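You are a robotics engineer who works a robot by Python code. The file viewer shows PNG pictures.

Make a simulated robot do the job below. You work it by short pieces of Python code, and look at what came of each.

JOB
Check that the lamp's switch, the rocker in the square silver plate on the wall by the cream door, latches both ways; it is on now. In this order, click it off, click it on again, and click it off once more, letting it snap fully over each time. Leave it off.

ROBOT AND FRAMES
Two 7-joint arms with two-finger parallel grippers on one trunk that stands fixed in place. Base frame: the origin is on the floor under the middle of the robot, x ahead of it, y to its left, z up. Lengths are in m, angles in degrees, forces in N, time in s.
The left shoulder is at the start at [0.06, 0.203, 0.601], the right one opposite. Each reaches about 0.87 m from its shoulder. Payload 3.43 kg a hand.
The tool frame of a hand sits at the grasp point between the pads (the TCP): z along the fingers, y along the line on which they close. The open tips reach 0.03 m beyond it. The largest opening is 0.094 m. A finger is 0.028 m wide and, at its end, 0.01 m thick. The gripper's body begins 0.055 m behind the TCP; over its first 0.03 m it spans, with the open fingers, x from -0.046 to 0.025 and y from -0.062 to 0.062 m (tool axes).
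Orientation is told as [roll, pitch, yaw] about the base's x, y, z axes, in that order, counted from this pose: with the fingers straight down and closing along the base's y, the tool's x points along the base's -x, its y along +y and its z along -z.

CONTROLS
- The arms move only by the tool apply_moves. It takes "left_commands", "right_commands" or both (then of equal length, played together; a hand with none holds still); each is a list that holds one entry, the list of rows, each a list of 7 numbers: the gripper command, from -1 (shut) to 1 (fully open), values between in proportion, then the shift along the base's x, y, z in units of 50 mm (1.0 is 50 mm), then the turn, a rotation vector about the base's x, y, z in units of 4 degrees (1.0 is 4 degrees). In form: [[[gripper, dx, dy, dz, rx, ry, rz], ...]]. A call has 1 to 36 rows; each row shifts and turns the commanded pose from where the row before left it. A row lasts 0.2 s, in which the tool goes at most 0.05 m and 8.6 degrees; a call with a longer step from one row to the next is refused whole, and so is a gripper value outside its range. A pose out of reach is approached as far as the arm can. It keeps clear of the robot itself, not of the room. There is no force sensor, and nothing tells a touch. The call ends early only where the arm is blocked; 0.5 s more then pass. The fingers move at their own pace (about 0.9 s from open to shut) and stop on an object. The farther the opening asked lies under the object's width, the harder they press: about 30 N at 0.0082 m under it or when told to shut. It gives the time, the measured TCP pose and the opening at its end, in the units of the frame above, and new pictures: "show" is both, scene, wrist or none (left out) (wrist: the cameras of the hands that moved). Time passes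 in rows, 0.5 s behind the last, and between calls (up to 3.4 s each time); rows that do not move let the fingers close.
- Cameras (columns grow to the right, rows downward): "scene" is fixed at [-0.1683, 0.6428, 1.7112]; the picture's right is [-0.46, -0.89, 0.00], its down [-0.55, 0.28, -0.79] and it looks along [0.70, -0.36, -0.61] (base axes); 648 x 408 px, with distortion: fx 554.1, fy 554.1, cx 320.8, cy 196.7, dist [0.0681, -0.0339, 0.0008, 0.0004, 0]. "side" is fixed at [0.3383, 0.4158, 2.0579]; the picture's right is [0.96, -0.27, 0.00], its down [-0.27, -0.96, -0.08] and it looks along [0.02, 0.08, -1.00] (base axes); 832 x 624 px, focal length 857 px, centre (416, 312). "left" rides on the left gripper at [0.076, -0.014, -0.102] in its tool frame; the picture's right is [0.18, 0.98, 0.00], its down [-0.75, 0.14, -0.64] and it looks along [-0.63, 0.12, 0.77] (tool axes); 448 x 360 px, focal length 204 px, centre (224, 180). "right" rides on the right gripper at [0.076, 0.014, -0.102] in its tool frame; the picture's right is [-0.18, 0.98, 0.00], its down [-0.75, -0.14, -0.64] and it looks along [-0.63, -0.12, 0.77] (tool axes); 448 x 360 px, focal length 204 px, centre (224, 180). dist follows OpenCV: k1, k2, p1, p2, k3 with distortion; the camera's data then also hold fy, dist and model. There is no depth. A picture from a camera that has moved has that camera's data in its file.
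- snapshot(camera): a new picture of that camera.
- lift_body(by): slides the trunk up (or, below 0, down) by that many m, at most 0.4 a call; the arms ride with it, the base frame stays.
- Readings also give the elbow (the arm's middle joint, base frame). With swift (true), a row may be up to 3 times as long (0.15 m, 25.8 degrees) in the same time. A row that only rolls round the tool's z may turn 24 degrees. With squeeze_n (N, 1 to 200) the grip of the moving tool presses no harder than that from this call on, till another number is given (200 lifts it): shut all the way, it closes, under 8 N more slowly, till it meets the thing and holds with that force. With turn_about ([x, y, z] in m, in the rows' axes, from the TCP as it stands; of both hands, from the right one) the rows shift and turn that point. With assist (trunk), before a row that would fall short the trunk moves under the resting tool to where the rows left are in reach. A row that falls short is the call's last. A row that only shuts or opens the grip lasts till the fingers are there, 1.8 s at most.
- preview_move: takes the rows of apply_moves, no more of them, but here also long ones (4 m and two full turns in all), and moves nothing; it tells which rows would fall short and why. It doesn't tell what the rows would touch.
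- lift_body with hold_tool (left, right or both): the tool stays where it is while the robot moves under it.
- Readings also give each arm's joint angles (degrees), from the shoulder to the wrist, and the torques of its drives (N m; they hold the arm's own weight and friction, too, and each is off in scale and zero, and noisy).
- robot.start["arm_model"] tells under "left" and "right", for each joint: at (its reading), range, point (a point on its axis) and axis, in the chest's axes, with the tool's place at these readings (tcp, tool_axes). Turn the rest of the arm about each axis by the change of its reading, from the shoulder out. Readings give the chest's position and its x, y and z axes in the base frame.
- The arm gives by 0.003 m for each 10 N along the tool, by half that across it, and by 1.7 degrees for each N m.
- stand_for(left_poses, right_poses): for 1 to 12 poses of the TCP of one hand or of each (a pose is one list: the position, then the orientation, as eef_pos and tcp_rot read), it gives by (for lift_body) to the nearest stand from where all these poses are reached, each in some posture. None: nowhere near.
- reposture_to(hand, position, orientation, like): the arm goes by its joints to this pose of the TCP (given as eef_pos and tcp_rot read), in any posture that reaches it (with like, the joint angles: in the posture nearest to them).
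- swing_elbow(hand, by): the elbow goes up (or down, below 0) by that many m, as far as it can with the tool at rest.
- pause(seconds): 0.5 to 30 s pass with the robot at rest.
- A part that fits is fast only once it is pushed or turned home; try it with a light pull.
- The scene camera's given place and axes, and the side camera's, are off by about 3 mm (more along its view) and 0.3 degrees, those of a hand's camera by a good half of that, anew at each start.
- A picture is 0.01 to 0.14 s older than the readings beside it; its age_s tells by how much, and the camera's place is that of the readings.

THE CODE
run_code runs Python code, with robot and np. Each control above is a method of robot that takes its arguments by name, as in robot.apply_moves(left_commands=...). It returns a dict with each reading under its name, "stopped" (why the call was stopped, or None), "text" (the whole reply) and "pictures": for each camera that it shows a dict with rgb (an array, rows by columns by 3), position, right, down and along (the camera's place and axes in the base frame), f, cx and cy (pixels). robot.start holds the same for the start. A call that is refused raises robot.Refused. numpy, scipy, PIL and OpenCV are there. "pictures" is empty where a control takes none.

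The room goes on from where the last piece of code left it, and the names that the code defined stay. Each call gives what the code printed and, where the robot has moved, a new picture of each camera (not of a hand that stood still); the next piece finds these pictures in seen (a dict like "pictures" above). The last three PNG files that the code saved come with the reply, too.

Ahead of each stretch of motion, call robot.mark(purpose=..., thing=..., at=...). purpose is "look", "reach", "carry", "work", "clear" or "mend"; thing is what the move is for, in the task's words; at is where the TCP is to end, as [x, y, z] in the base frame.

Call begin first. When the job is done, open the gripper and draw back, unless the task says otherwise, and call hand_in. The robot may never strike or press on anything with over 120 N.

Request:
begin()

```text
The code runs in /workdir/runs/start0.
time: 0.0
left_eef_pos: [0.4245, 0.2032, 0.8853]
left_tcp_rot: [0.0, 0.0, 0.0]
left_width: 0.094
left_joint angles: [-31.0, 12.8, -8.4, 58.9, -18.4, 115.2, 15.7]
left_joint torques: [-3.55, -7.22, 1.5, -5.4, 0.0, 0.12, 0.05]
left_elbow: [0.1566, 0.2661, 0.9244]
right_eef_pos: [0.4247, -0.2028, 0.8578]
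right_tcp_rot: [-0.1, 0.0, -0.1]
right_width: 0.094
right_joint angles: [-22.0, 9.7, 2.1, 68.0, -19.8, 109.6, 18.6]
right_joint torques: [-3.77, -8.73, 2.7, -4.78, 0.0, 0.04, -0.02]
right_elbow: [0.147, -0.284, 0.9291]
trunk travel left (down, up): [-0.156, 0.094]
chest position: [0.0021, 0.0, 0.5995]
chest axes: [[1.0, 0.0, -0.002], [0.0, 1.0, 0.0], [0.002, 0.0, 1.0]]
at 0 s; pictures: scene, right, left, side
```

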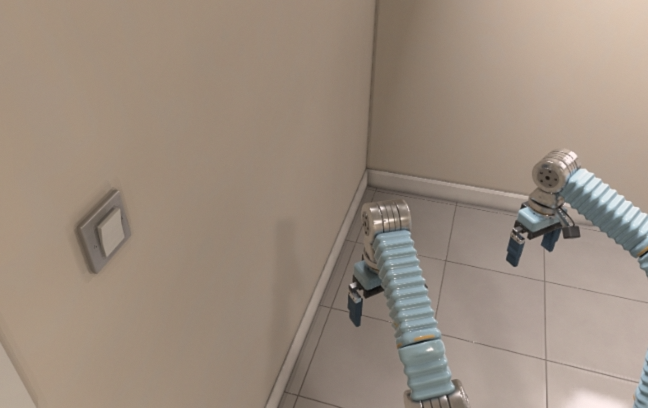

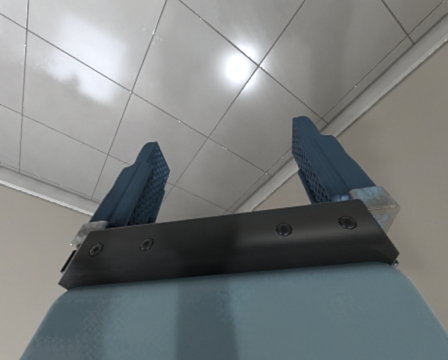

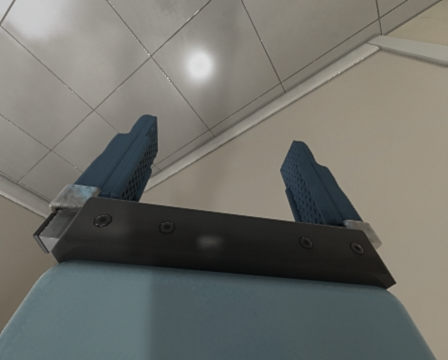

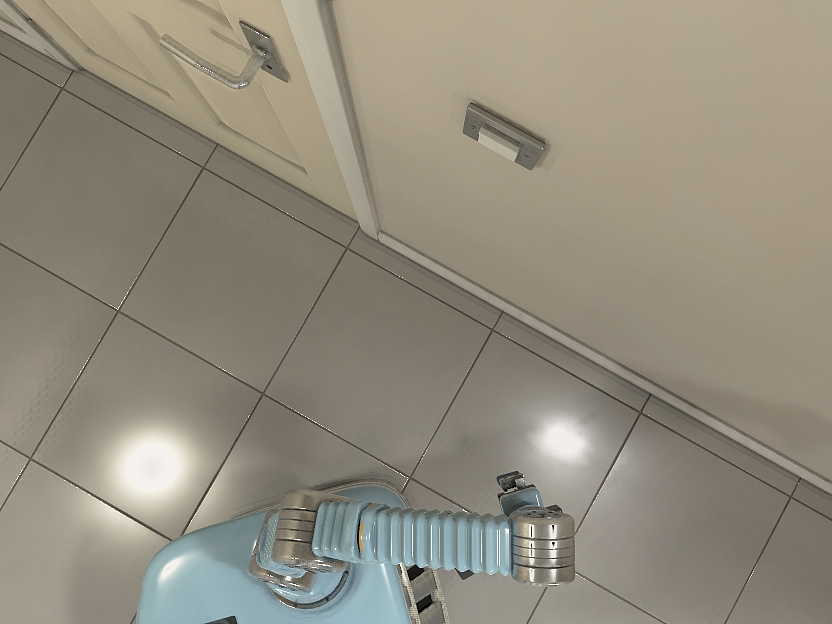

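```python
from PIL import Image
import cv2, json
print(robot.start.keys())
P=robot.start['pictures']
for k,v in P.items():
    print(k,{a:(b if a!='rgb' else b.shape) for a,b in v.items()})
print(robot.start['arm_model'])
def crop(img,x0,y0,x1,y1,s,name):
    c=cv2.resize(img[y0:y1,x0:x1],None,fx=s,fy=s,interpolation=cv2.INTER_CUBIC)
    Image.fromarray(c).save(name)
crop(P['scene']['rgb'],60,175,150,285,9,'a.png')
crop(P['side']['rgb'],450,90,560,180,9,'b.png')
```

```text
dict_keys(['stopped', 'text', 'time', 'left_eef_pos', 'left_tcp_rot', 'left_width', 'left_joint angles', 'left_joint torques', 'left_elbow', 'right_eef_pos', 'right_tcp_rot', 'right_width', 'right_joint angles', 'right_joint torques', 'right_elbow', 'trunk travel left (down, up)', 'chest position', 'chest axes', 'pictures', 'arm_model'])
scene {'position': array([-0.1683,  0.6428,  1.7112]), 'right': array([-0.4627, -0.8865,  0.    ]), 'down': array([-0.545 ,  0.2845, -0.7887]), 'along': array([ 0.6992, -0.365 , -0.6148]), 'f': 554.1, 'cx': 320.8, 'cy': 196.7, 'fy': 554.1, 'dist': array([ 0.0681, -0.0339,  0.0008,  0.0004,  0.    ]), 'model': 'radial', 'age_s': 0.029, 'rgb': (408, 648, 3)}
right {'position': array([ 0.3484, -0.1883,  0.9604]), 'right': array([ 0.1827,  0.9832, -0.0015]), 'down': array([ 0.7552, -0.1394,  0.6404]), 'along': array([ 0.6295, -0.1182, -0.768 ]), 'f': 204.4, 'cx': 224.0, 'cy': 180.0, 'age_s': 0.051, 'rgb': (360, 448, 3)}
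left {'position': array([0.3481, 0.1893, 0.9891]), 'right': array([-1.849e-01,  9.827e-01, -4.000e-04]), 'down': array([0.7537, 0.142 , 0.6417]), 'along': array([ 0.6307,  0.1184, -0.767 ]), 'f': 204.4, 'cx': 224.0, 'cy': 180.0, 'age_s': 0.023, 'rgb': (360, 448, 3)}
side {'position': array([0.3383, 0.4158, 2.0579]), 'right': array([ 0.9628, -0.2701,  0.    ]), 'down': array([-0.2692, -0.9595, -0.0832]), 'along': array([ 0.0225,  0.0801, -0.9965]), 'f': 857.2, 'cx': 416.0, 'cy': 312.0, 'age_s': 0.024, 'rgb': (624, 832, 3)}
{'left': {'at': [-30.98, 12.76, -8.4, 58.91, -18.43, 115.18, 15.73], 'range': [[-129.0, 129.0], [-84.0, 118.0], [-147.0, 147.0], [2.0, 147.0], [-164.0, 164.0], [-115.0, 115.0], [-172.0, 172.0]], 'point': [[0.0591, 0.1473, -0.1509], [0.0588, 0.2028, 0.0012], [0.0781, 0.2263, 0.0996], [0.1561, 0.2655, 0.3263], [0.2332, 0.2557, 0.4011], [0.4205, 0.2028, 0.4933], [0.4207, 0.2028, 0.4233]], 'axis': [[-0.0018, 0.3429, 0.9394], [0.5154, 0.8053, -0.293], [-0.1875, -0.2276, -0.9555], [0.3876, 0.8767, -0.2849], [-0.8697, 0.2454, -0.4283], [0.2712, 0.9625, 0.0008], [-0.0032, 0.0001, 1.0]], 'slides': [False, False, False, False, False, False, False], 'tcp': [0.4212, 0.2028, 0.2883], 'tool_axes': [[-1.0, 0.0001, -0.0032], [0.0001, 1.0, -0.0001], [0.0032, -0.0001, -1.0]]}, 'right': {'at': [-22.01, 9.75, 2.06, 67.95, -19.8, 109.6, 18.56], 'range': [[-129.0, 129.0], [-84.0, 118.0], [-147.0, 147.0], [2.0, 147.0], [-164.0, 164.0], [-115.0, 115.0], [-172.0, 172.0]], 'point': [[0.0591, -0.1473, -0.1509], [0.0588, -0.2028, 0.0012], [0.0748, -0.2315, 0.0988], [0.1449, -0.2824, 0.3258], [0.2283, -0.2674, 0.3924], [0.4205, -0.2028, 0.4652], [0.4207, -0.2028, 0.3952]], 'axis': [[0.0018, 0.3429, -0.9394], [-0.3755, 0.8709, 0.3171], [0.1551, -0.2783, 0.9479], [-0.408, 0.8558, 0.318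], [0.8922, 0.2997, 0.338], [-0.3182, 0.948, -0.0008], [0.0029, 0.0001, -1.0]], 'slides': [False, False, False, False, False, False, False], 'tcp': [0.4211, -0.2028, 0.2602], 'tool_axes': [[-1.0, 0.0, -0.0029], [0.0, 1.0, 0.0001], [0.0029, 0.0001, -1.0]]}}
at 0 s; pictures: a.png, b.png
```

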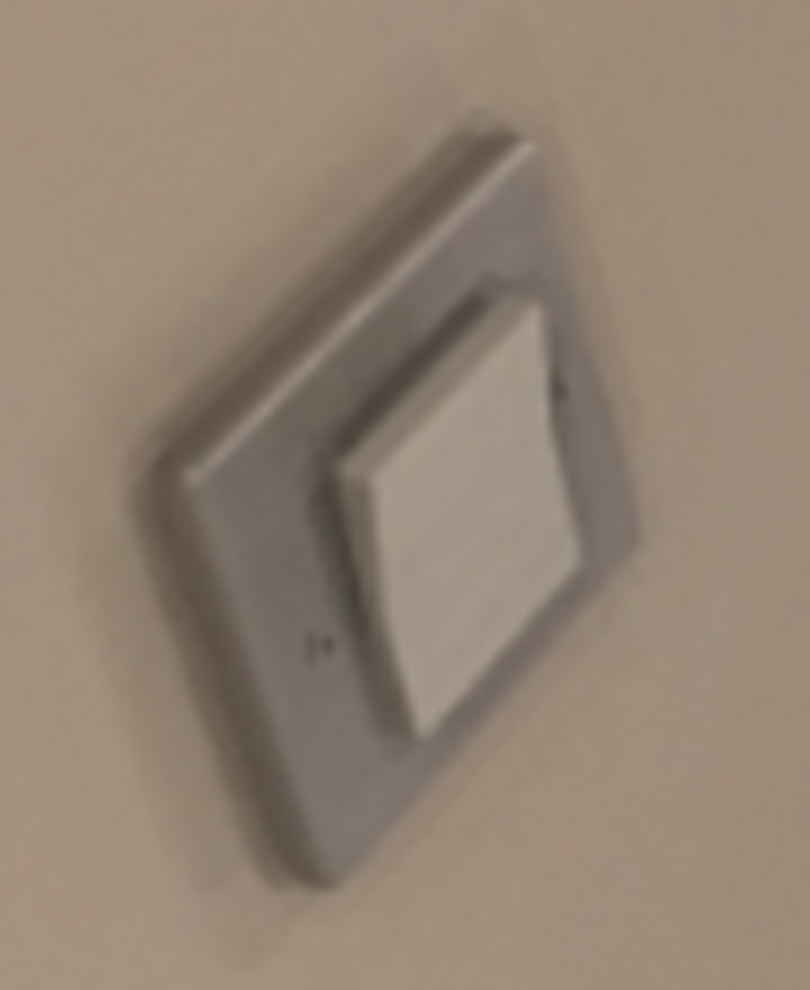

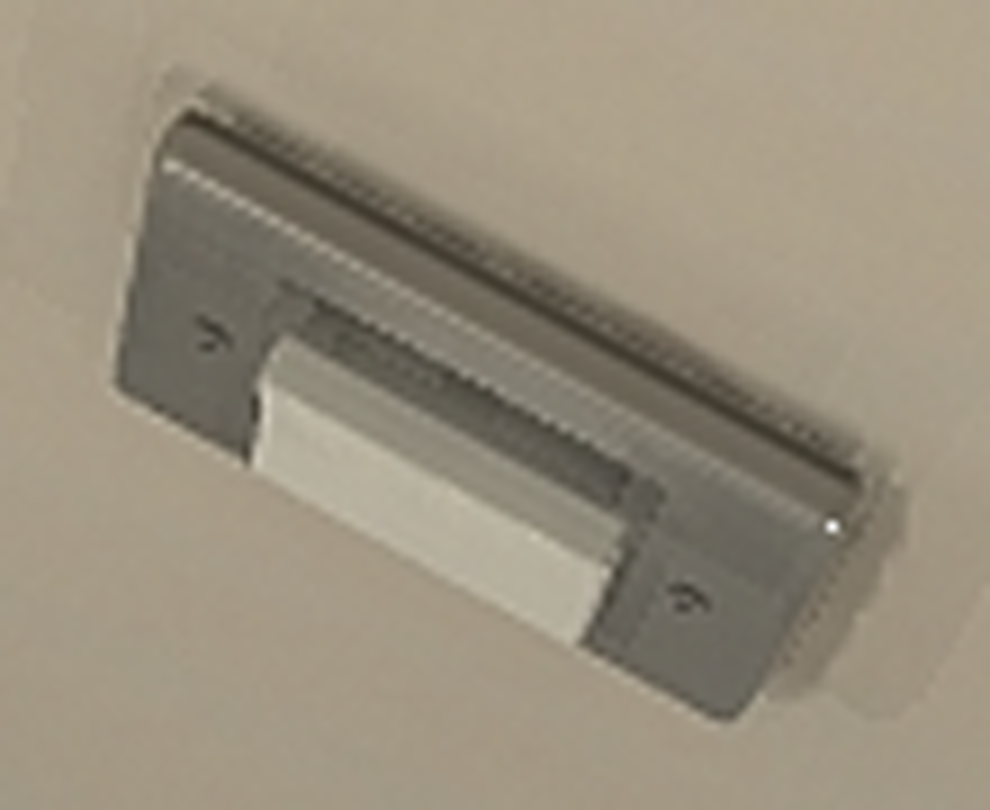

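```python
def ray(cam,u,v):
    fx=cam['f'];fy=cam.get('fy',fx)
    if 'dist' in cam:
        K=np.array([[fx,0,cam['cx']],[0,fy,cam['cy']],[0,0,1]])
        x,y=cv2.undistortPoints(np.array([[[u,v]]],float),K,np.array(cam['dist']))[0,0]
    else: x=(u-cam['cx'])/fx;y=(v-cam['cy'])/fy
    d=x*np.array(cam['right'])+y*np.array(cam['down'])+np.array(cam['along'])
    return np.array(cam['position']),d/np.linalg.norm(d)
def proj(cam,p):
    q=np.array(p)-cam['position'];z=q@cam['along'];x=q@cam['right']/z;y=q@cam['down']/z
    if 'dist' in cam:
        k1,k2,p1,p2,k3=cam['dist'];r2=x*x+y*y;g=1+k1*r2+k2*r2*r2
        x,y=x*g+2*p1*x*y+p2*(r2+2*x*x),y*g+p1*(r2+2*y*y)+2*p2*x*y
    return np.array([cam['cx']+cam['f']*x,cam['cy']+cam.get('fy',cam['f'])*y])
def tri(rs):
    A=np.zeros((3,3));b=np.zeros(3)
    for o,d in rs:
        M=np.eye(3)-np.outer(d,d);A+=M;b+=M@o
    p=np.linalg.solve(A,b)
    return p,[np.linalg.norm(np.cross(p-o,d)) for o,d in rs]
def un(x0,y0,s,u,v): return x0+(u+.5)/s-.5,y0+(v+.5)/s-.5
pts={'pTL':((188,482),(168,165)),'pTR':((532,146),(835,527)),'pBL':((335,888),(115,385)),'pBR':((640,543),(730,722)),
'sL':((320,648),(212,337)),'sR':((560,388),(688,600)),
'rTL':((372,480),(264,390)),'rTR':((540,305),(614,572)),'rBL':((422,740),(250,466)),'rBR':((582,560),(578,645)),'rTLb':((338,465),(283,340))}
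W={}
for k,(a,b) in pts.items():
    p,e=tri([ray(P['scene'],*un(60,175,9,*a)),ray(P['side'],*un(450,90,9,*b))])
    W[k]=p;print(k,p.round(4),np.round(e,4))
# wall direction from skirting
for uv in [(380,240),(500,309),(640,390),(830,494)]:
    o,d=ray(P['side'],*uv);print((o+d*(0-o[2])/d[2]).round(3))
```

```text
pTL [0.4615 0.6642 1.2321] [0.0014 0.0014]
pTR [0.5202 0.6049 1.2324] [0.0007 0.0007]
pBL [0.46   0.6639 1.1503] [0.001 0.001]
pBR [0.5199 0.605  1.1491] [0.0013 0.0013]
sL [0.4668 0.6553 1.1912] [0.001 0.001]
sR [0.5106 0.6108 1.1922] [0.0011 0.0011]
rTL [0.4667 0.6408 1.2189] [0.0016 0.0016]
rTR [0.4986 0.6106 1.2179] [0.0014 0.0014]
rBL [0.4707 0.6461 1.1645] [0.0008 0.0008]
rBR [0.5022 0.6153 1.1639] [0.001 0.001]
rTLb [0.4699 0.6449 1.221 ] [0.0013 0.0013]
[0.348 0.774 0.   ]
[0.582 0.534 0.   ]
[0.85  0.256 0.   ]
[ 1.212 -0.1    0.   ]
at 0 s; pictures: none, as the robot has not moved
```

```python
from scipy.spatial.transform import Rotation as Rot, Slerp
C=np.mean([W[k] for k in('pTL','pTR','pBL','pBR')],0)
ang=np.radians(44.7)
w=np.array([np.cos(ang),np.sin(ang),0]);n=-w;lf=np.array([-w[1],w[0],0]);up=np.array([0,0,1.])
def loc(p): q=np.array(p)-C; return np.array([q@lf,q@up,q@n])
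def glob(l,u,o): return C+l*lf+u*up+o*n
for k in W: print(k,(loc(W[k])*1000).round(1))
R0=np.diag([-1.,1,-1])
def Rof(rpy): return Rot.from_euler('xyz',rpy,degrees=True).as_matrix()@R0
def rpyof(R): return Rot.from_matrix(R@R0.T).as_euler('xyz',degrees=True)
def Rt(t): return Rof([0,-(90+t),44.7])
def rows_line(p0,Ra,p1,Rb,N,g0,g1,ease=True):
    s=np.linspace(0,1,N+1)
    if ease: s=0.5*s+0.5*(3*s**2-2*s**3)
    rv=Rot.from_matrix(Rb@Ra.T).as_rotvec(degrees=True)
    out=[]
    for i in range(N):
        ds=s[i+1]-s[i]
        g=g0+(g1-g0)*min(1,(i+1)/(0.6*N))
        out.append([float(g),*((np.array(p1)-p0)*ds/0.05),*(rv*ds/4)])
    return [[float(x) for x in r] for r in out]
S=robot.start
p0=np.array(S['left_eef_pos']);Ra=Rof(S['left_tcp_rot'])
for t in (10,15,20,25,30):
    R=Rt(t)
    def tcp(u,o): return glob(0,u,o)-R@np.array([0.012,0,0.03])
    poses=[[*tcp(u,o),*rpyof(R)] for u,o in((0.02,0.06),(0.02,0.0),(-0.02,0.0))]
    poses=[[float(x) for x in q] for q in poses]
    print(t,robot.stand_for(left_poses=poses)['text'])
    r=rows_line(p0,Ra,tcp(.02,.06),R,20,1,-1)+rows_line(tcp(.02,.06),R,tcp(.02,0),R,3,-1,-1)
    print(robot.preview_move(left_commands=[r])['text'])
```

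```text
pTL [41.5 41.1 -0.3]
pTR [-42.   41.4  -0.4]
pBL [ 42.3 -40.7   0.9]
pBR [-41.8 -41.8  -0.2]
sL [31.4  0.2  2.2]
sR [-31.1   1.2   2.3]
rTL [21.2 27.9 12.3]
rTR [-22.7  27.   11. ]
rBL [ 22.1 -26.4   5.8]
rBR [-21.9 -27.1   5.1]
rTLb [21.8 30.   7.2]
10 by: None
left hand would fall short: row 21, 22, 23 (row 21: the arm is stretched; short by 0.012 m and 0.0 degrees; the last pose is in reach with the trunk moved by 0.05 m; with assist the robot looks for a place from which the rows are in reach)
15 by: None
left hand would fall short: row 22, 23 (row 22: the arm is stretched; short by 0.006 m and 0.0 degrees; the last pose is in reach with the trunk moved by 0.05 m; with assist the robot looks for a place from which the rows are in reach)
20 by: None
every row is in reach
25 by: None
every row is in reach
30 by: None
every row is in reach
at 0 s; pictures: scene, side
```

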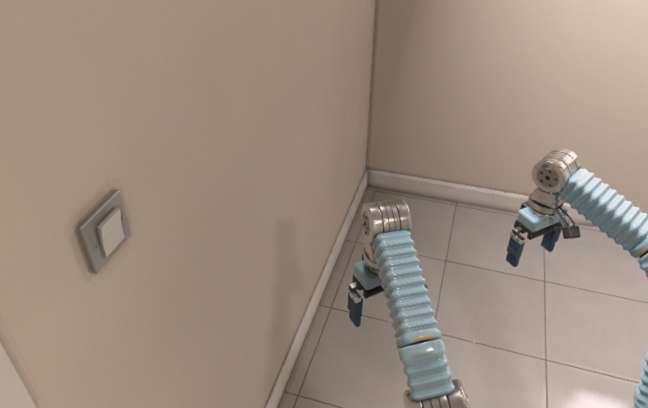

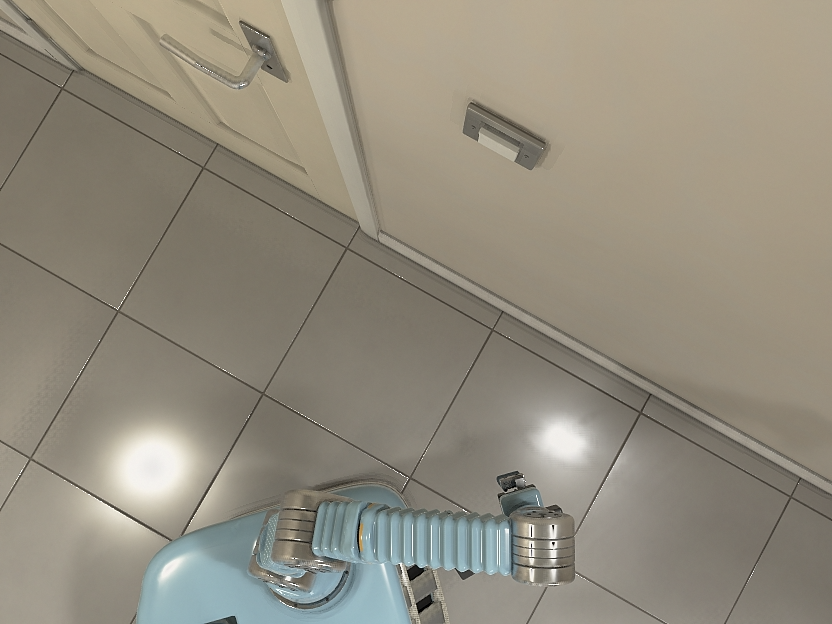

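```python
for t in (20,25,30):
    R=Rt(t)
    def tcp(u,o): return glob(0,u,o)-R@np.array([0.012,0,0.03])
    wr=tcp(.02,0)-0.205*R[:,2]
    print(t,rpyof(R).round(1),tcp(.02,0).round(3),[round(np.linalg.norm(wr-np.array([.061,.203,.601+b])),3) for b in(0,.05,.09)])
    for o in (0.06,0.0):
        r=robot.stand_for(left_poses=[[*map(float,tcp(.02,o)),0,-(90+t),44.7]])
        print(o,{k:v for k,v in r.items()})
    for o in (-0.005,-0.01,-0.02,-0.03):
        r=rows_line(p0,Ra,tcp(.02,.06),R,20,1,-1)+rows_line(tcp(.02,.06),R,tcp(.02,o),R,3,-1,-1)
        print(o,robot.preview_move(left_commands=[r])['text'])
print(robot.stand_for(left_poses=[[*map(float,p0),0,0,0]]))
```

```text
20 [ 180.   -70.  -135.3] [0.467 0.612 1.212] [np.float64(0.663), np.float64(0.623), np.float64(0.592)]
0.06 {'stopped': None, 'text': 'by: None', 'by': None, 'pictures': {}}
0.0 {'stopped': None, 'text': 'by: None', 'by': None, 'pictures': {}}
-0.005 left hand would fall short: row 23 (row 23: the arm is stretched; short by 0.005 m and 0.0 degrees; the last pose is in reach with the trunk moved by 0.05 m; with assist the robot looks for a place from which the rows are in reach)
-0.01 left hand would fall short: row 23 (row 23: the arm is stretched; short by 0.009 m and 0.0 degrees; the last pose is in reach with the trunk moved by 0.05 m; with assist the robot looks for a place from which the rows are in reach)
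-0.02 left hand would fall short: row 23 (row 23: the arm is stretched; short by 0.019 m and 0.0 degrees; the last pose is in reach with the trunk moved by 0.05 m; with assist the robot looks for a place from which the rows are in reach)
-0.03 left hand would fall short: row 22, 23 (row 22: the arm is stretched; short by 0.003 m and 0.0 degrees; the last pose is in reach with the trunk moved by 0.05 m; with assist the robot looks for a place from which the rows are in reach)
25 [ 180.   -65.  -135.3] [0.467 0.612 1.209] [np.float64(0.652), np.float64(0.612), np.float64(0.582)]
0.06 {'stopped': None, 'text': 'by: 0.0', 'by': 0.0, 'pictures': {}}
0.0 {'stopped': None, 'text': 'by: None', 'by': None, 'pictures': {}}
-0.005 every row is in reach
-0.01 every row is in reach
-0.02 every row is in reach
-0.03 left hand would fall short: row 23 (row 23: the arm is stretched; short by 0.011 m and 0.0 degrees; the last pose is in reach with the trunk moved by 0.05 m; with assist the robot looks for a place from which the rows are in reach)
30 [-180.   -60.  -135.3] [0.468 0.612 1.206] [np.float64(0.642), np.float64(0.604), np.float64(0.574)]
0.06 {'stopped': None, 'text': 'by: 0.0', 'by': 0.0, 'pictures': {}}
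0.0 {'stopped': None, 'text': 'by: None', 'by': None, 'pictures': {}}
-0.005 every row is in reach
-0.01 every row is in reach
-0.02 every row is in reach
-0.03 every row is in reach
{'stopped': None, 'text': 'by: 0.0', 'by': 0.0, 'pictures': {}}
at 0 s; pictures: scene, side
```

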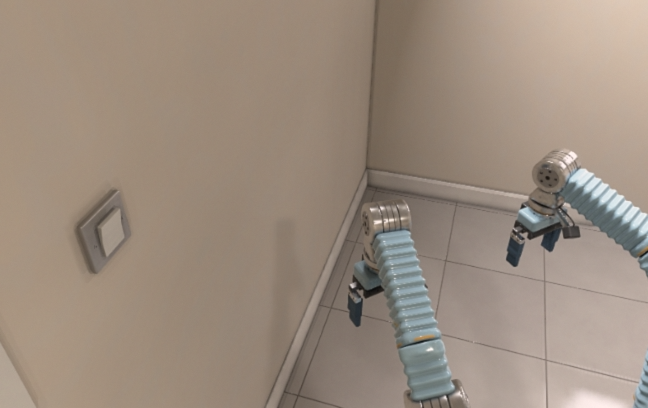

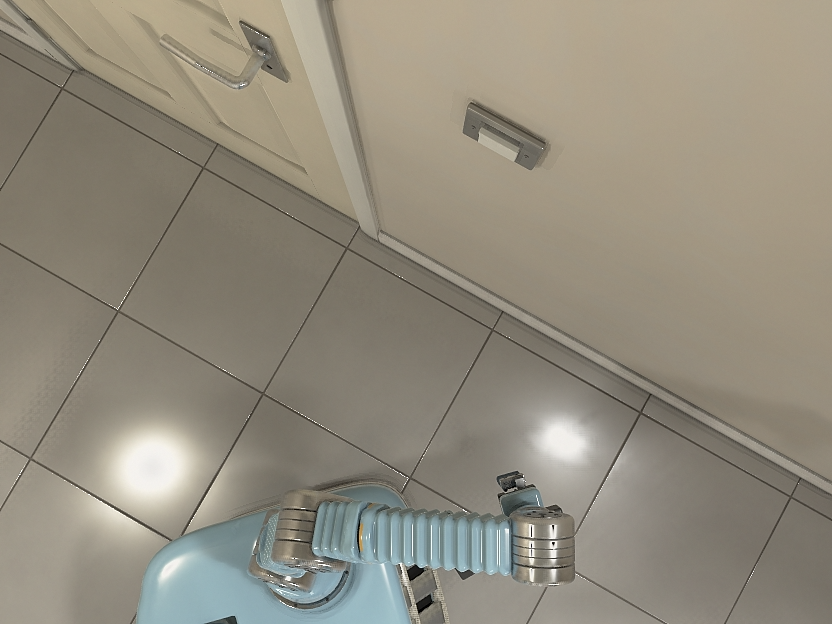

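```python
T=20;R=Rt(T)
TIP=np.array([0.010,0,0.03])
def tcp(u,o,l=0): return glob(l,u,o)-R@TIP
goal=tcp(.019,.048)
robot.mark(purpose="reach",thing="the lamp's rocker switch",at=[float(x) for x in goal])
r=robot.lift_body(by=0.07);print(r['text'])
p0=np.array(r['left_eef_pos']);Ra=Rof(r['left_tcp_rot'])
rows=rows_line(p0,Ra,goal,R,19,1,-1)
print(np.abs(np.array(rows)[:,1:4]).max(),np.linalg.norm(np.array(rows)[:,4:],axis=1).max()*4)
pv=robot.preview_move(left_commands=[rows]);print(pv['text'])
if 'every row' in pv['text']:
    r=robot.apply_moves(left_commands=[rows]);print(r['text']);print(goal)
```

```text
time: 1.5
left_eef_pos: [0.4246, 0.2034, 0.9543]
left_tcp_rot: [0.0, 0.1, 0.0]
left_width: 0.094
left_joint angles: [-30.5, 12.7, -7.8, 58.9, -18.5, 115.2, 15.8]
left_joint torques: [-3.92, -6.64, 1.48, -5.45, -0.01, 0.21, 0.08]
left_elbow: [0.1576, 0.2659, 0.9935]
right_eef_pos: [0.4232, -0.2028, 0.927]
right_tcp_rot: [-0.1, 0.0, -0.1]
right_width: 0.094
right_joint angles: [-22.5, 9.8, 1.5, 68.0, -19.7, 109.6, 18.5]
right_joint torques: [-4.19, -7.99, 2.84, -4.94, -0.03, 0.12, 0.0]
right_elbow: [0.1492, -0.2839, 0.996]
trunk travel left (down, up): [-0.226, 0.024]
chest position: [0.0011, -0.0002, 0.6692]
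chest axes: [[1.0, 0.0, -0.002], [0.0, 1.0, 0.0], [0.002, 0.0, 1.0]]
0.4932665087888284 7.628170543931467
every row is in reach
time: 6.3
left_eef_pos: [0.4322, 0.5786, 1.2111]
left_tcp_rot: [179.8, -70.1, -135.0]
left_width: 0.0
left_joint angles: [-18.2, -10.7, -24.0, 71.4, -113.2, 25.6, 76.0]
left_joint torques: [-1.24, -1.42, 3.19, -5.87, -0.4, -0.22, 0.03]
left_elbow: [0.0361, 0.3413, 0.9836]
right_eef_pos: [0.4257, -0.2011, 0.9264]
right_tcp_rot: [-0.1, 0.0, -0.1]
right_width: 0.094
right_joint angles: [-22.5, 9.9, 1.5, 67.8, -19.7, 109.7, 18.5]
right_joint torques: [-3.54, -8.45, 2.5, -4.62, 0.01, 0.07, 0.02]
right_elbow: [0.1492, -0.2839, 0.996]
left joints allow a turn about the tool's z of: [250.0, -100.0]
trunk travel left (down, up): [-0.226, 0.024]
chest position: [0.0008, 0.0002, 0.6692]
chest axes: [[1.0, 0.0, -0.0015], [0.0, 1.0, -0.0007], [0.0015, 0.0007, 1.0]]
[0.43379866 0.57849035 1.20912406]
at 6 s; pictures: scene, right, left, side
```

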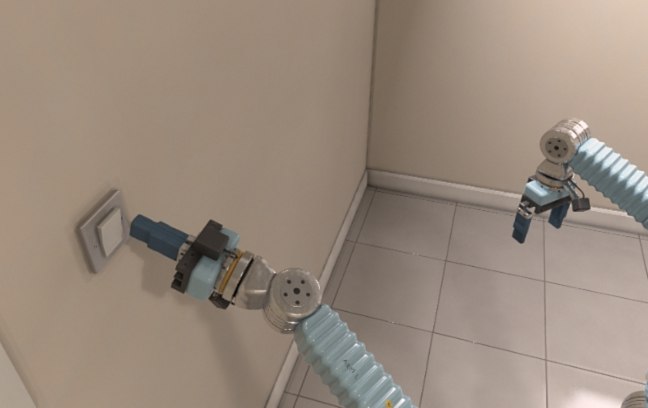

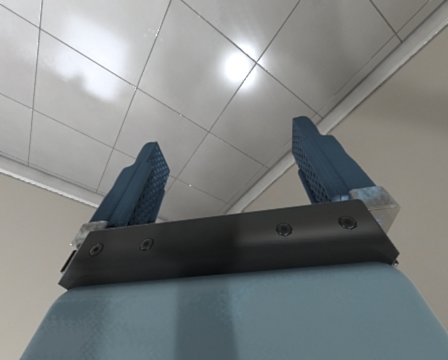

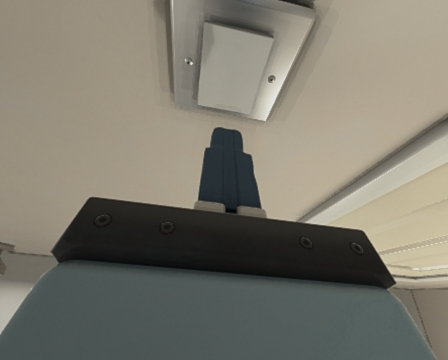

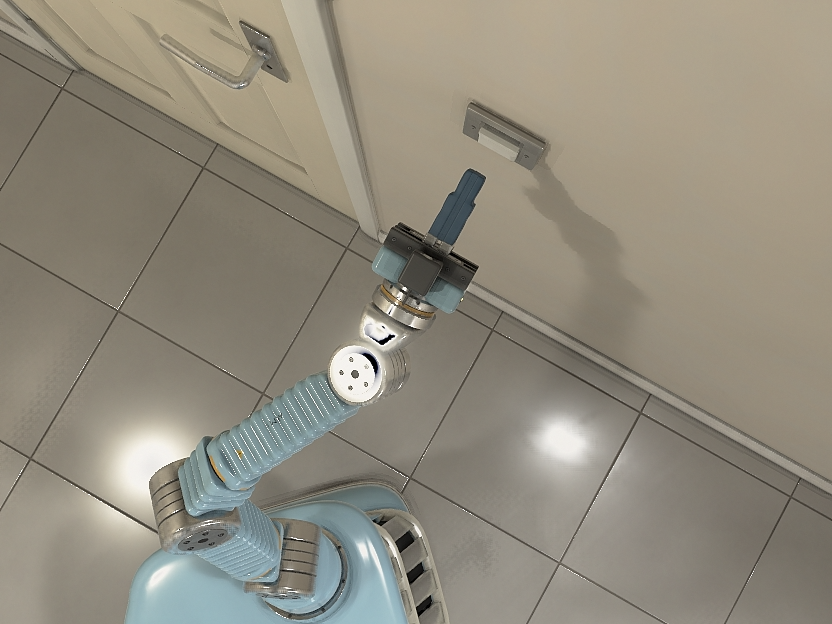

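```python
A=dict(seen);rA=r
pc=np.array(r['left_eef_pos']);Rc=Rof(r['left_tcp_rot'])
print(loc(pc+Rc@TIP)*1000)
def overlay(cam,box,s,name,pts3,col=(255,0,0)):
    x0,y0,x1,y1=box
    c=cv2.resize(cam['rgb'][y0:y1,x0:x1],None,fx=s,fy=s,interpolation=cv2.INTER_CUBIC).copy()
    for p in pts3:
        u,v=proj(cam,p);cv2.circle(c,(int(round((u-x0+.5)*s-.5)),int(round((v-y0+.5)*s-.5))),3,col,-1)
    Image.fromarray(c).save(name)
tips=[pc+Rc@np.array([a,b,0.03]) for a in(-.014,.014) for b in(-.01,.01)]
allp=list(W.values())+tips
overlay(A['left'],(155,0,335,170),6,'a.png',allp)
overlay(A['scene'],(70,180,190,280),9,'b.png',allp)
overlay(A['side'],(440,90,560,220),8,'c.png',allp)
```

```text
[ 1.2632311  20.92070425 49.05780169]
at 6 s; pictures: a.png, b.png, c.png
```

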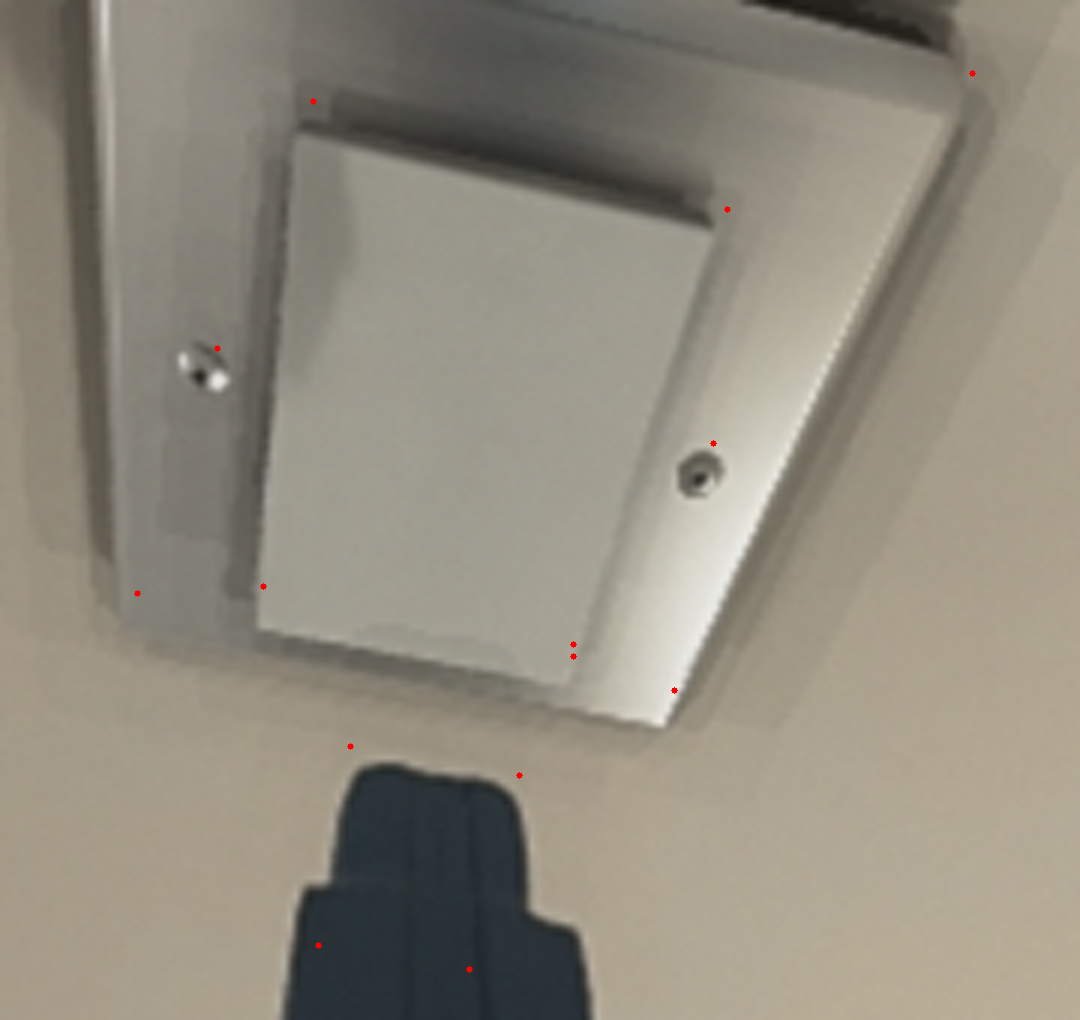

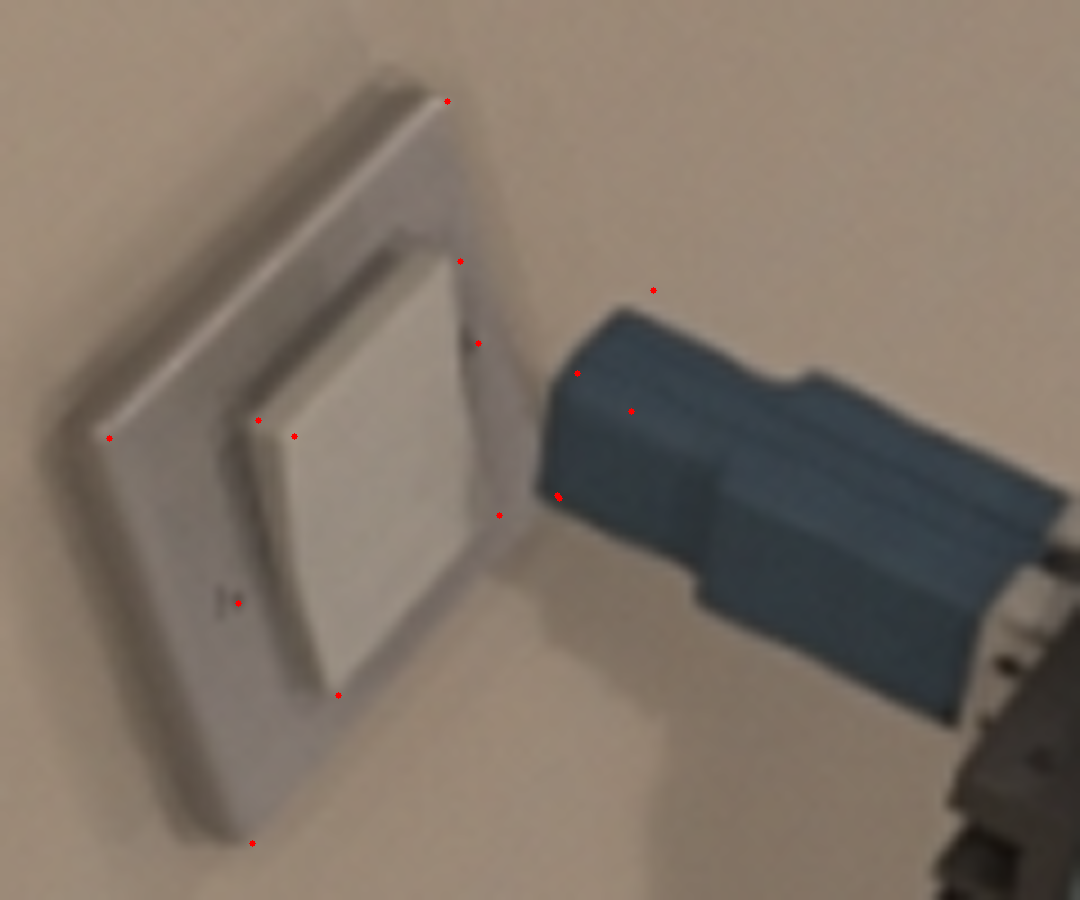

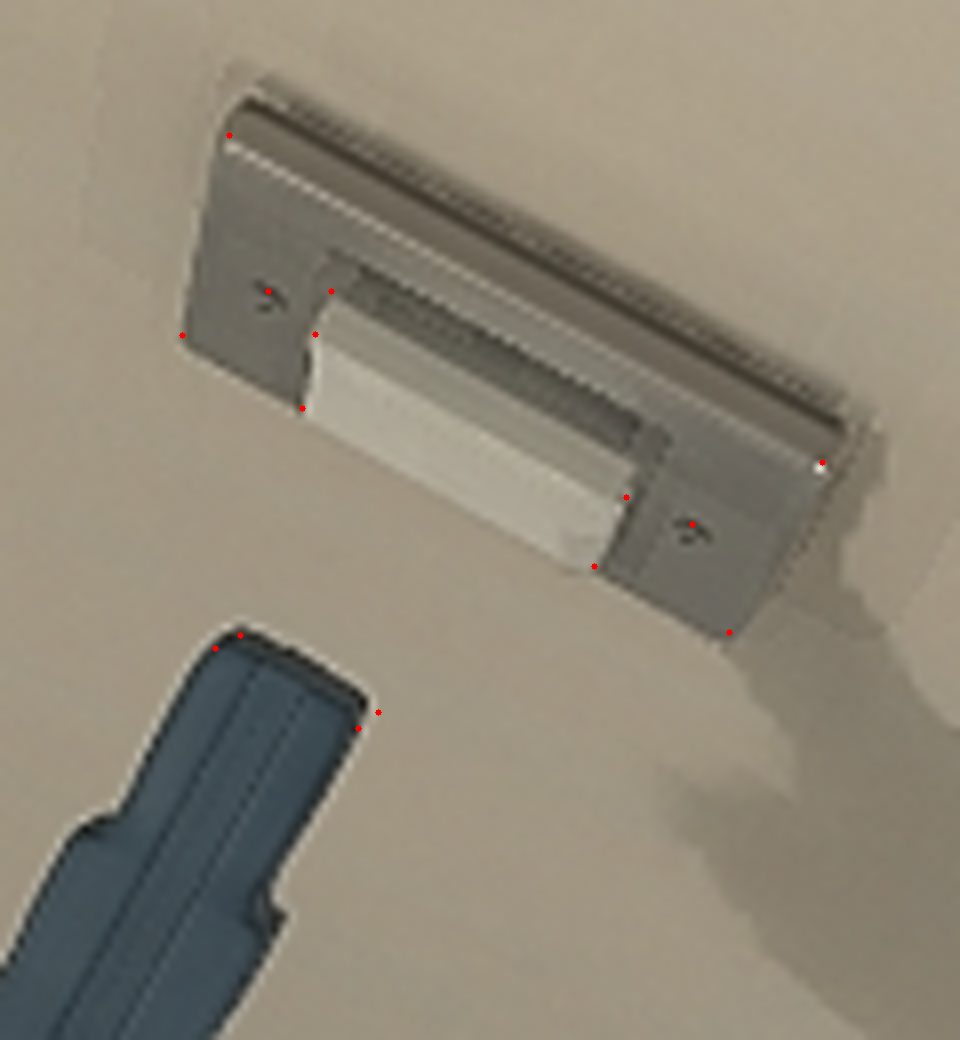

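```python
hp={'pTL':(667,727),'pTR':(120,625),'sL':(701,475),'sR':(203,368),'rTL':(570,688),'rTR':(258,627),'rBL':(714,230),'rBR':(297,131)}
for hs in ((0,0),(0.2,2)):
    W2={}
    for k,h in hp.items():
        a,b=pts[k]
        rs=[ray(P['scene'],*(np.array(un(60,175,9,*a))-(-2.7,1.0))),ray(P['side'],*(np.array(un(450,90,9,*b))-(-.5,-1.1))),ray(A['left'],*(np.array(un(155,0,6,*h))-hs))]
        p,e=tri(rs);W2[k]=p
        print(k,(loc(p)*1000).round(1),(np.array(e)*1000).round(1),(loc(tri(rs[:2])[0])*1000).round(1))
    print()
print('tip lower edge',loc(pc+Rc@np.array([.014,0,.03]))*1000)
```

```text
pTL [40.8 44.4  3.1] [1.  1.5 1.1] [39.8 42.1  1.6]
pTR [-43.4  44.2   2.8] [1.  0.9 1. ] [-43.6  42.7   1.8]
sL [30.3  2.5  4.9] [0.4 0.8 0.6] [29.7  1.2  4.2]
sR [-32.5   2.6   4.6] [0.1 0.1 0.1] [-32.7   2.4   4.5]
rTL [20.5 30.4 15.3] [0.5 1.4 1.1] [19.5 28.9 14.3]
rTR [-23.3  30.3  14.4] [0.8 1.3 0.9] [-24.3  28.1  13.1]
rBL [ 20.7 -25.2   8. ] [0.4 0.4 0.4] [ 20.4 -25.4   7.9]
rBR [-23.3 -25.4   7.6] [0.3 0.3 0.2] [-23.6 -26.    7.3]

pTL [40.4 43.3  2.4] [0.6 0.9 0.6] [39.8 42.1  1.6]
pTR [-43.8  43.1   2.1] [0.5 0.7 0.6] [-43.6  42.7   1.8]
sL [29.9  1.6  4.4] [0.1 0.3 0.2] [29.7  1.2  4.2]
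sR [-32.8   1.8   4.1] [0.4 0.2 0.3] [-32.7   2.4   4.5]
rTL [20.2 29.4 14.7] [0.4 0.9 0.8] [19.5 28.9 14.3]
rTR [-23.6  29.3  13.8] [0.4 0.9 0.6] [-24.3  28.1  13.1]
rBL [ 20.4 -25.9   7.7] [0.5 0.3 0.3] [ 20.4 -25.4   7.9]
rBR [-23.5 -26.1   7.2] [0.3 0.2 0.2] [-23.6 -26.    7.3]

tip lower edge [ 1.27035996 17.15955174 47.69630215]
at 6 s; pictures: none, as the robot has not moved
```

```python
TIP=np.array([0.014,0,0.03])
def edge(r): return loc(np.array(r['left_eef_pos'])+Rof(r['left_tcp_rot'])@TIP)*1000
def path_rows(start,way,g=-1):
    out=[];cur=np.array(start,float)
    for q in way:
        d=(np.array(q,float)-cur)/1000;cur=np.array(q,float)
        v=(d[0]*lf+d[1]*up+d[2]*n)/0.05
        out.append([g,*map(float,v),0,0,0])
    return out
def at(q): return [float(x) for x in glob(*(np.array(q)/1000))-R@TIP]
e=edge(r)
L=-1.5;UT=20.7;UB=-17.3
way=[(0.5,18.3,41),(-0.6,19.7,30),(L,UT,21),(L,UT,16),(L,UT,13),(L,UT,10.5),(L,UT,8.2),(L,UT,6.4)]
robot.mark(purpose="work",thing="the lamp's rocker switch (click it off)",at=at(way[-1]))
r=robot.apply_moves(left_commands=[path_rows(e,way)],show='both');print(r['text']);print(edge(r))
cmd=np.array(way[-1])
def views(pics=None):
    pics=pics or {k:robot.snapshot(camera=k)['pictures'][k] for k in('scene','side','left')}
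    overlay(pics['left'],(125,20,365,230),4,'a.png',[])
    overlay(pics['scene'],(70,180,170,280),9,'b.png',[])
    overlay(pics['side'],(450,90,560,190),8,'c.png',[])
    return pics
B=views()
```

```text
time: 8.2
left_eef_pos: [0.4613, 0.6027, 1.2148]
left_tcp_rot: [179.8, -70.2, -135.1]
left_width: 0.0
left_joint angles: [-15.0, -2.6, -30.3, 61.4, -103.8, 18.0, 74.2]
left_joint torques: [-0.87, -2.03, 1.03, -6.17, -0.32, -0.18, 0.03]
left_elbow: [0.0814, 0.3361, 0.9882]
right_eef_pos: [0.425, -0.2029, 0.9283]
right_tcp_rot: [-0.1, 0.0, -0.1]
right_width: 0.094
right_joint angles: [-22.5, 9.9, 1.5, 67.8, -19.7, 109.7, 18.5]
right_joint torques: [-3.44, -7.76, 2.49, -4.87, 0.03, 0.03, -0.06]
right_elbow: [0.1492, -0.2839, 0.996]
left joints allow a turn about the tool's z of: [240.0, -90.0]
trunk travel left (down, up): [-0.226, 0.024]
chest position: [0.001, 0.0005, 0.6699]
chest axes: [[1.0, 0.0, -0.0008], [0.0, 1.0, 0.0002], [0.0008, -0.0002, 1.0]]
[-2.12572709 20.80200615 10.06536042]
at 8 s; pictures: scene, left, side, a.png, b.png, c.png
```

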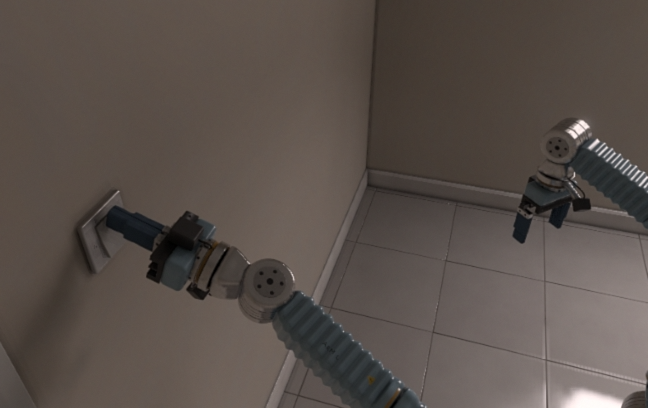

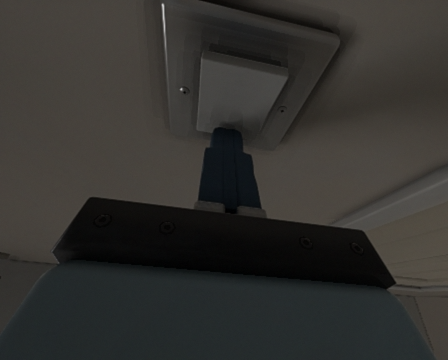

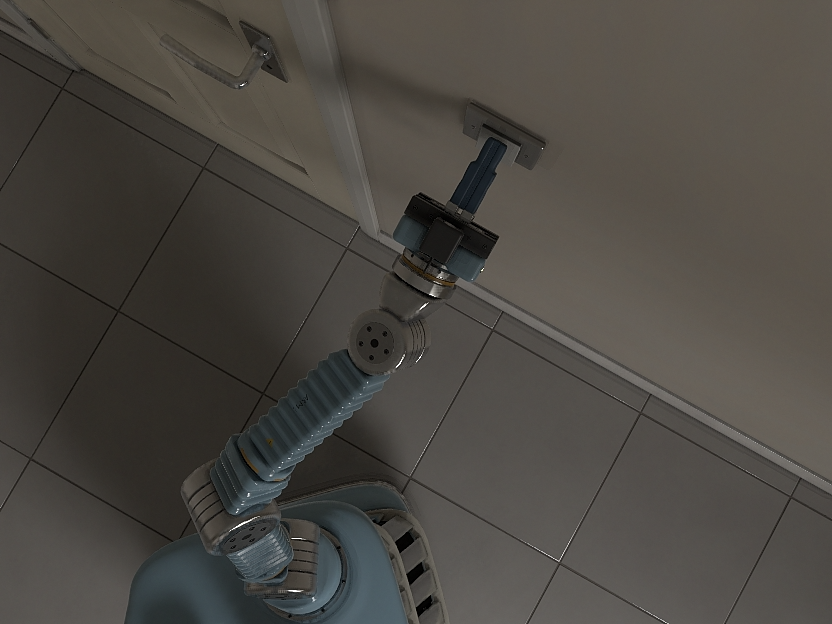

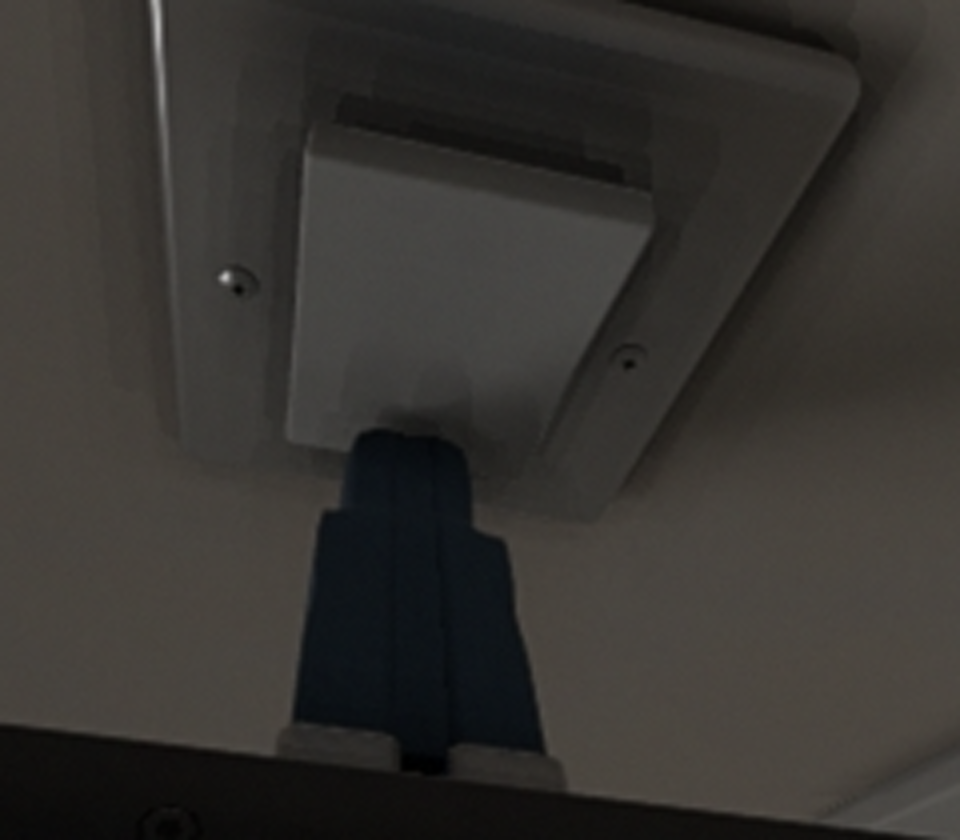

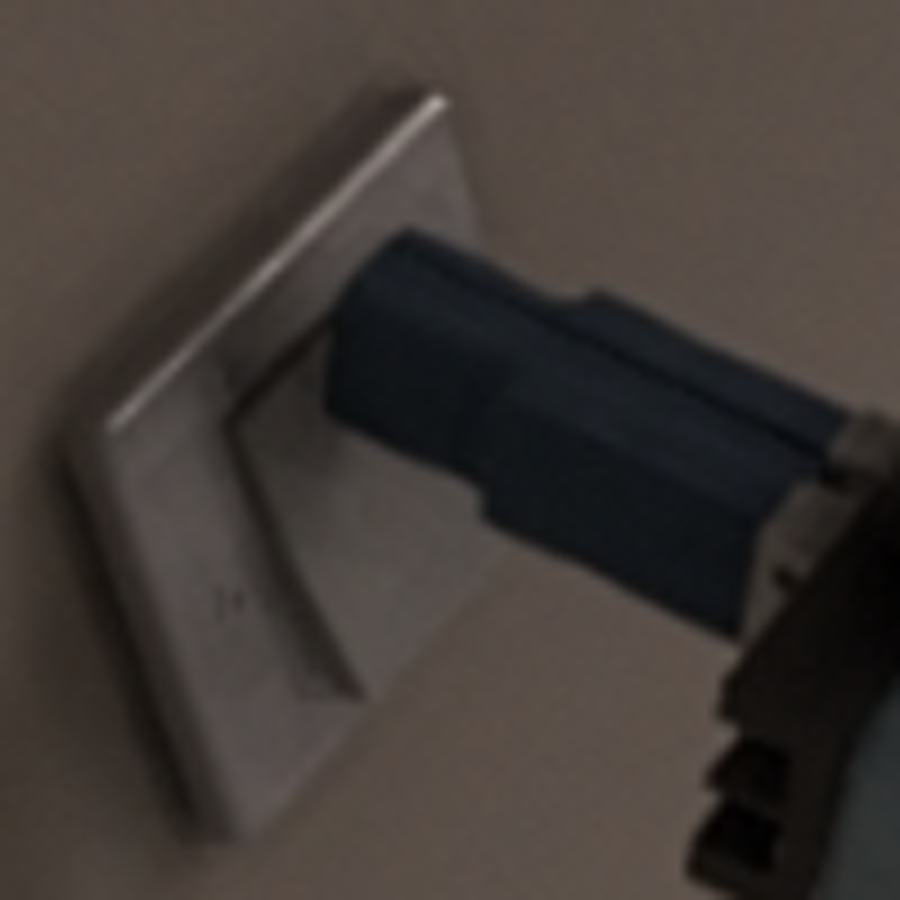

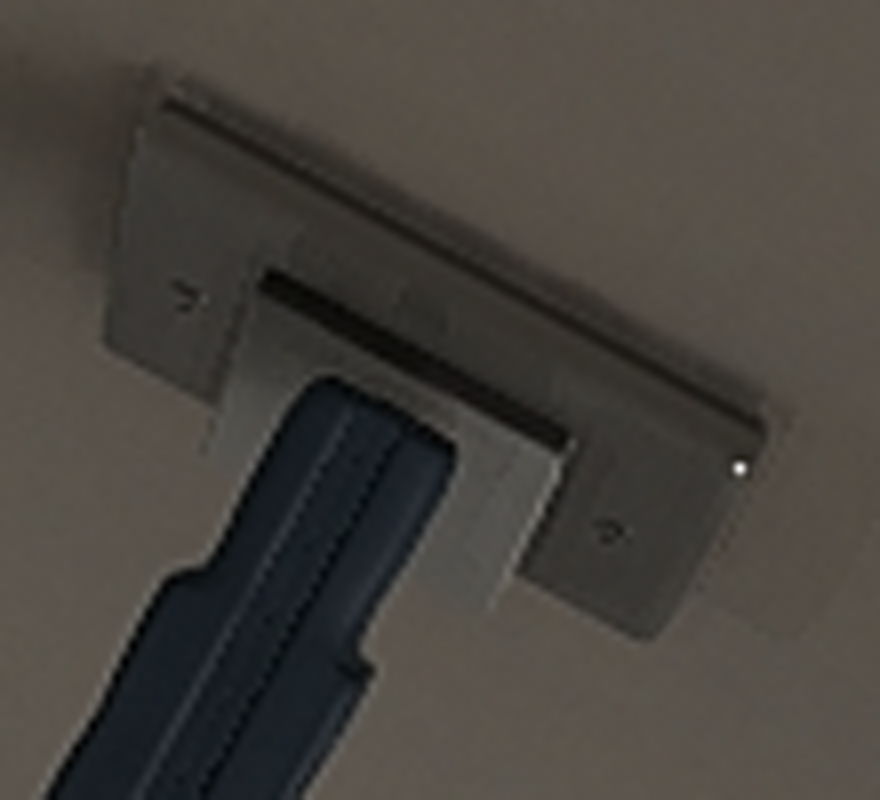

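```python
from scipy.optimize import least_squares
def fit_shift(cam,obs):
    def f(t):
        c=dict(cam);c['position']=cam['position']+t
        return np.concatenate([proj(c,W2[k])+(0.2,2)-np.array(uv) for k,uv in obs.items()])
    s=least_squares(f,np.zeros(3),x_scale=0.001)
    return np.array([s.x@lf,s.x@up,s.x@n])*1000,np.abs(s.fun).max()
obs={'sL':un(125,20,4,629,357),'sR':un(125,20,4,238,282),'pTL':un(125,20,4,597,522),'pTR':un(125,20,4,182,456)}
print(fit_shift(B['left'],obs))
way=[(L,UT,11),(L,18,18),(L,10,23),(L,-2,25),(L,-12,24.5),(L,UB,22)]
robot.mark(purpose="reach",thing="the lamp's rocker switch (lower half)",at=at(way[-1]))
r=robot.apply_moves(left_commands=[path_rows(cmd,way)]);print(r['text']);print(edge(r))
cmd=np.array(way[-1])
B2=views()
```

```text
(array([-0.34290255,  1.04468674, -0.3773716 ]), np.float64(1.1142755707508627))
time: 9.7
left_eef_pos: [0.4534, 0.594, 1.178]
left_tcp_rot: [179.6, -70.1, -135.0]
left_width: 0.0
left_joint angles: [-17.4, -9.1, -28.9, 75.1, -126.4, 23.6, 93.2]
left_joint torques: [-1.2, -1.67, 3.04, -6.59, -0.36, 0.08, 0.05]
left_elbow: [0.0447, 0.3433, 0.985]
right_eef_pos: [0.4246, -0.2015, 0.9281]
right_tcp_rot: [-0.1, 0.0, -0.1]
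right_width: 0.094
right_joint angles: [-22.5, 9.9, 1.5, 67.8, -19.7, 109.6, 18.5]
right_joint torques: [-3.91, -8.77, 2.61, -4.55, -0.01, 0.0, 0.0]
right_elbow: [0.1492, -0.2839, 0.996]
left joints allow a turn about the tool's z of: [280.0, -150.0]
trunk travel left (down, up): [-0.226, 0.024]
chest position: [0.0017, 0.0009, 0.6709]
chest axes: [[1.0, 0.0, -0.0016], [0.0, 1.0, -0.0007], [0.0016, 0.0007, 1.0]]
[ -2.80001537 -15.94063489  21.79504214]
at 10 s; pictures: scene, left, side, a.png, b.png, c.png
```

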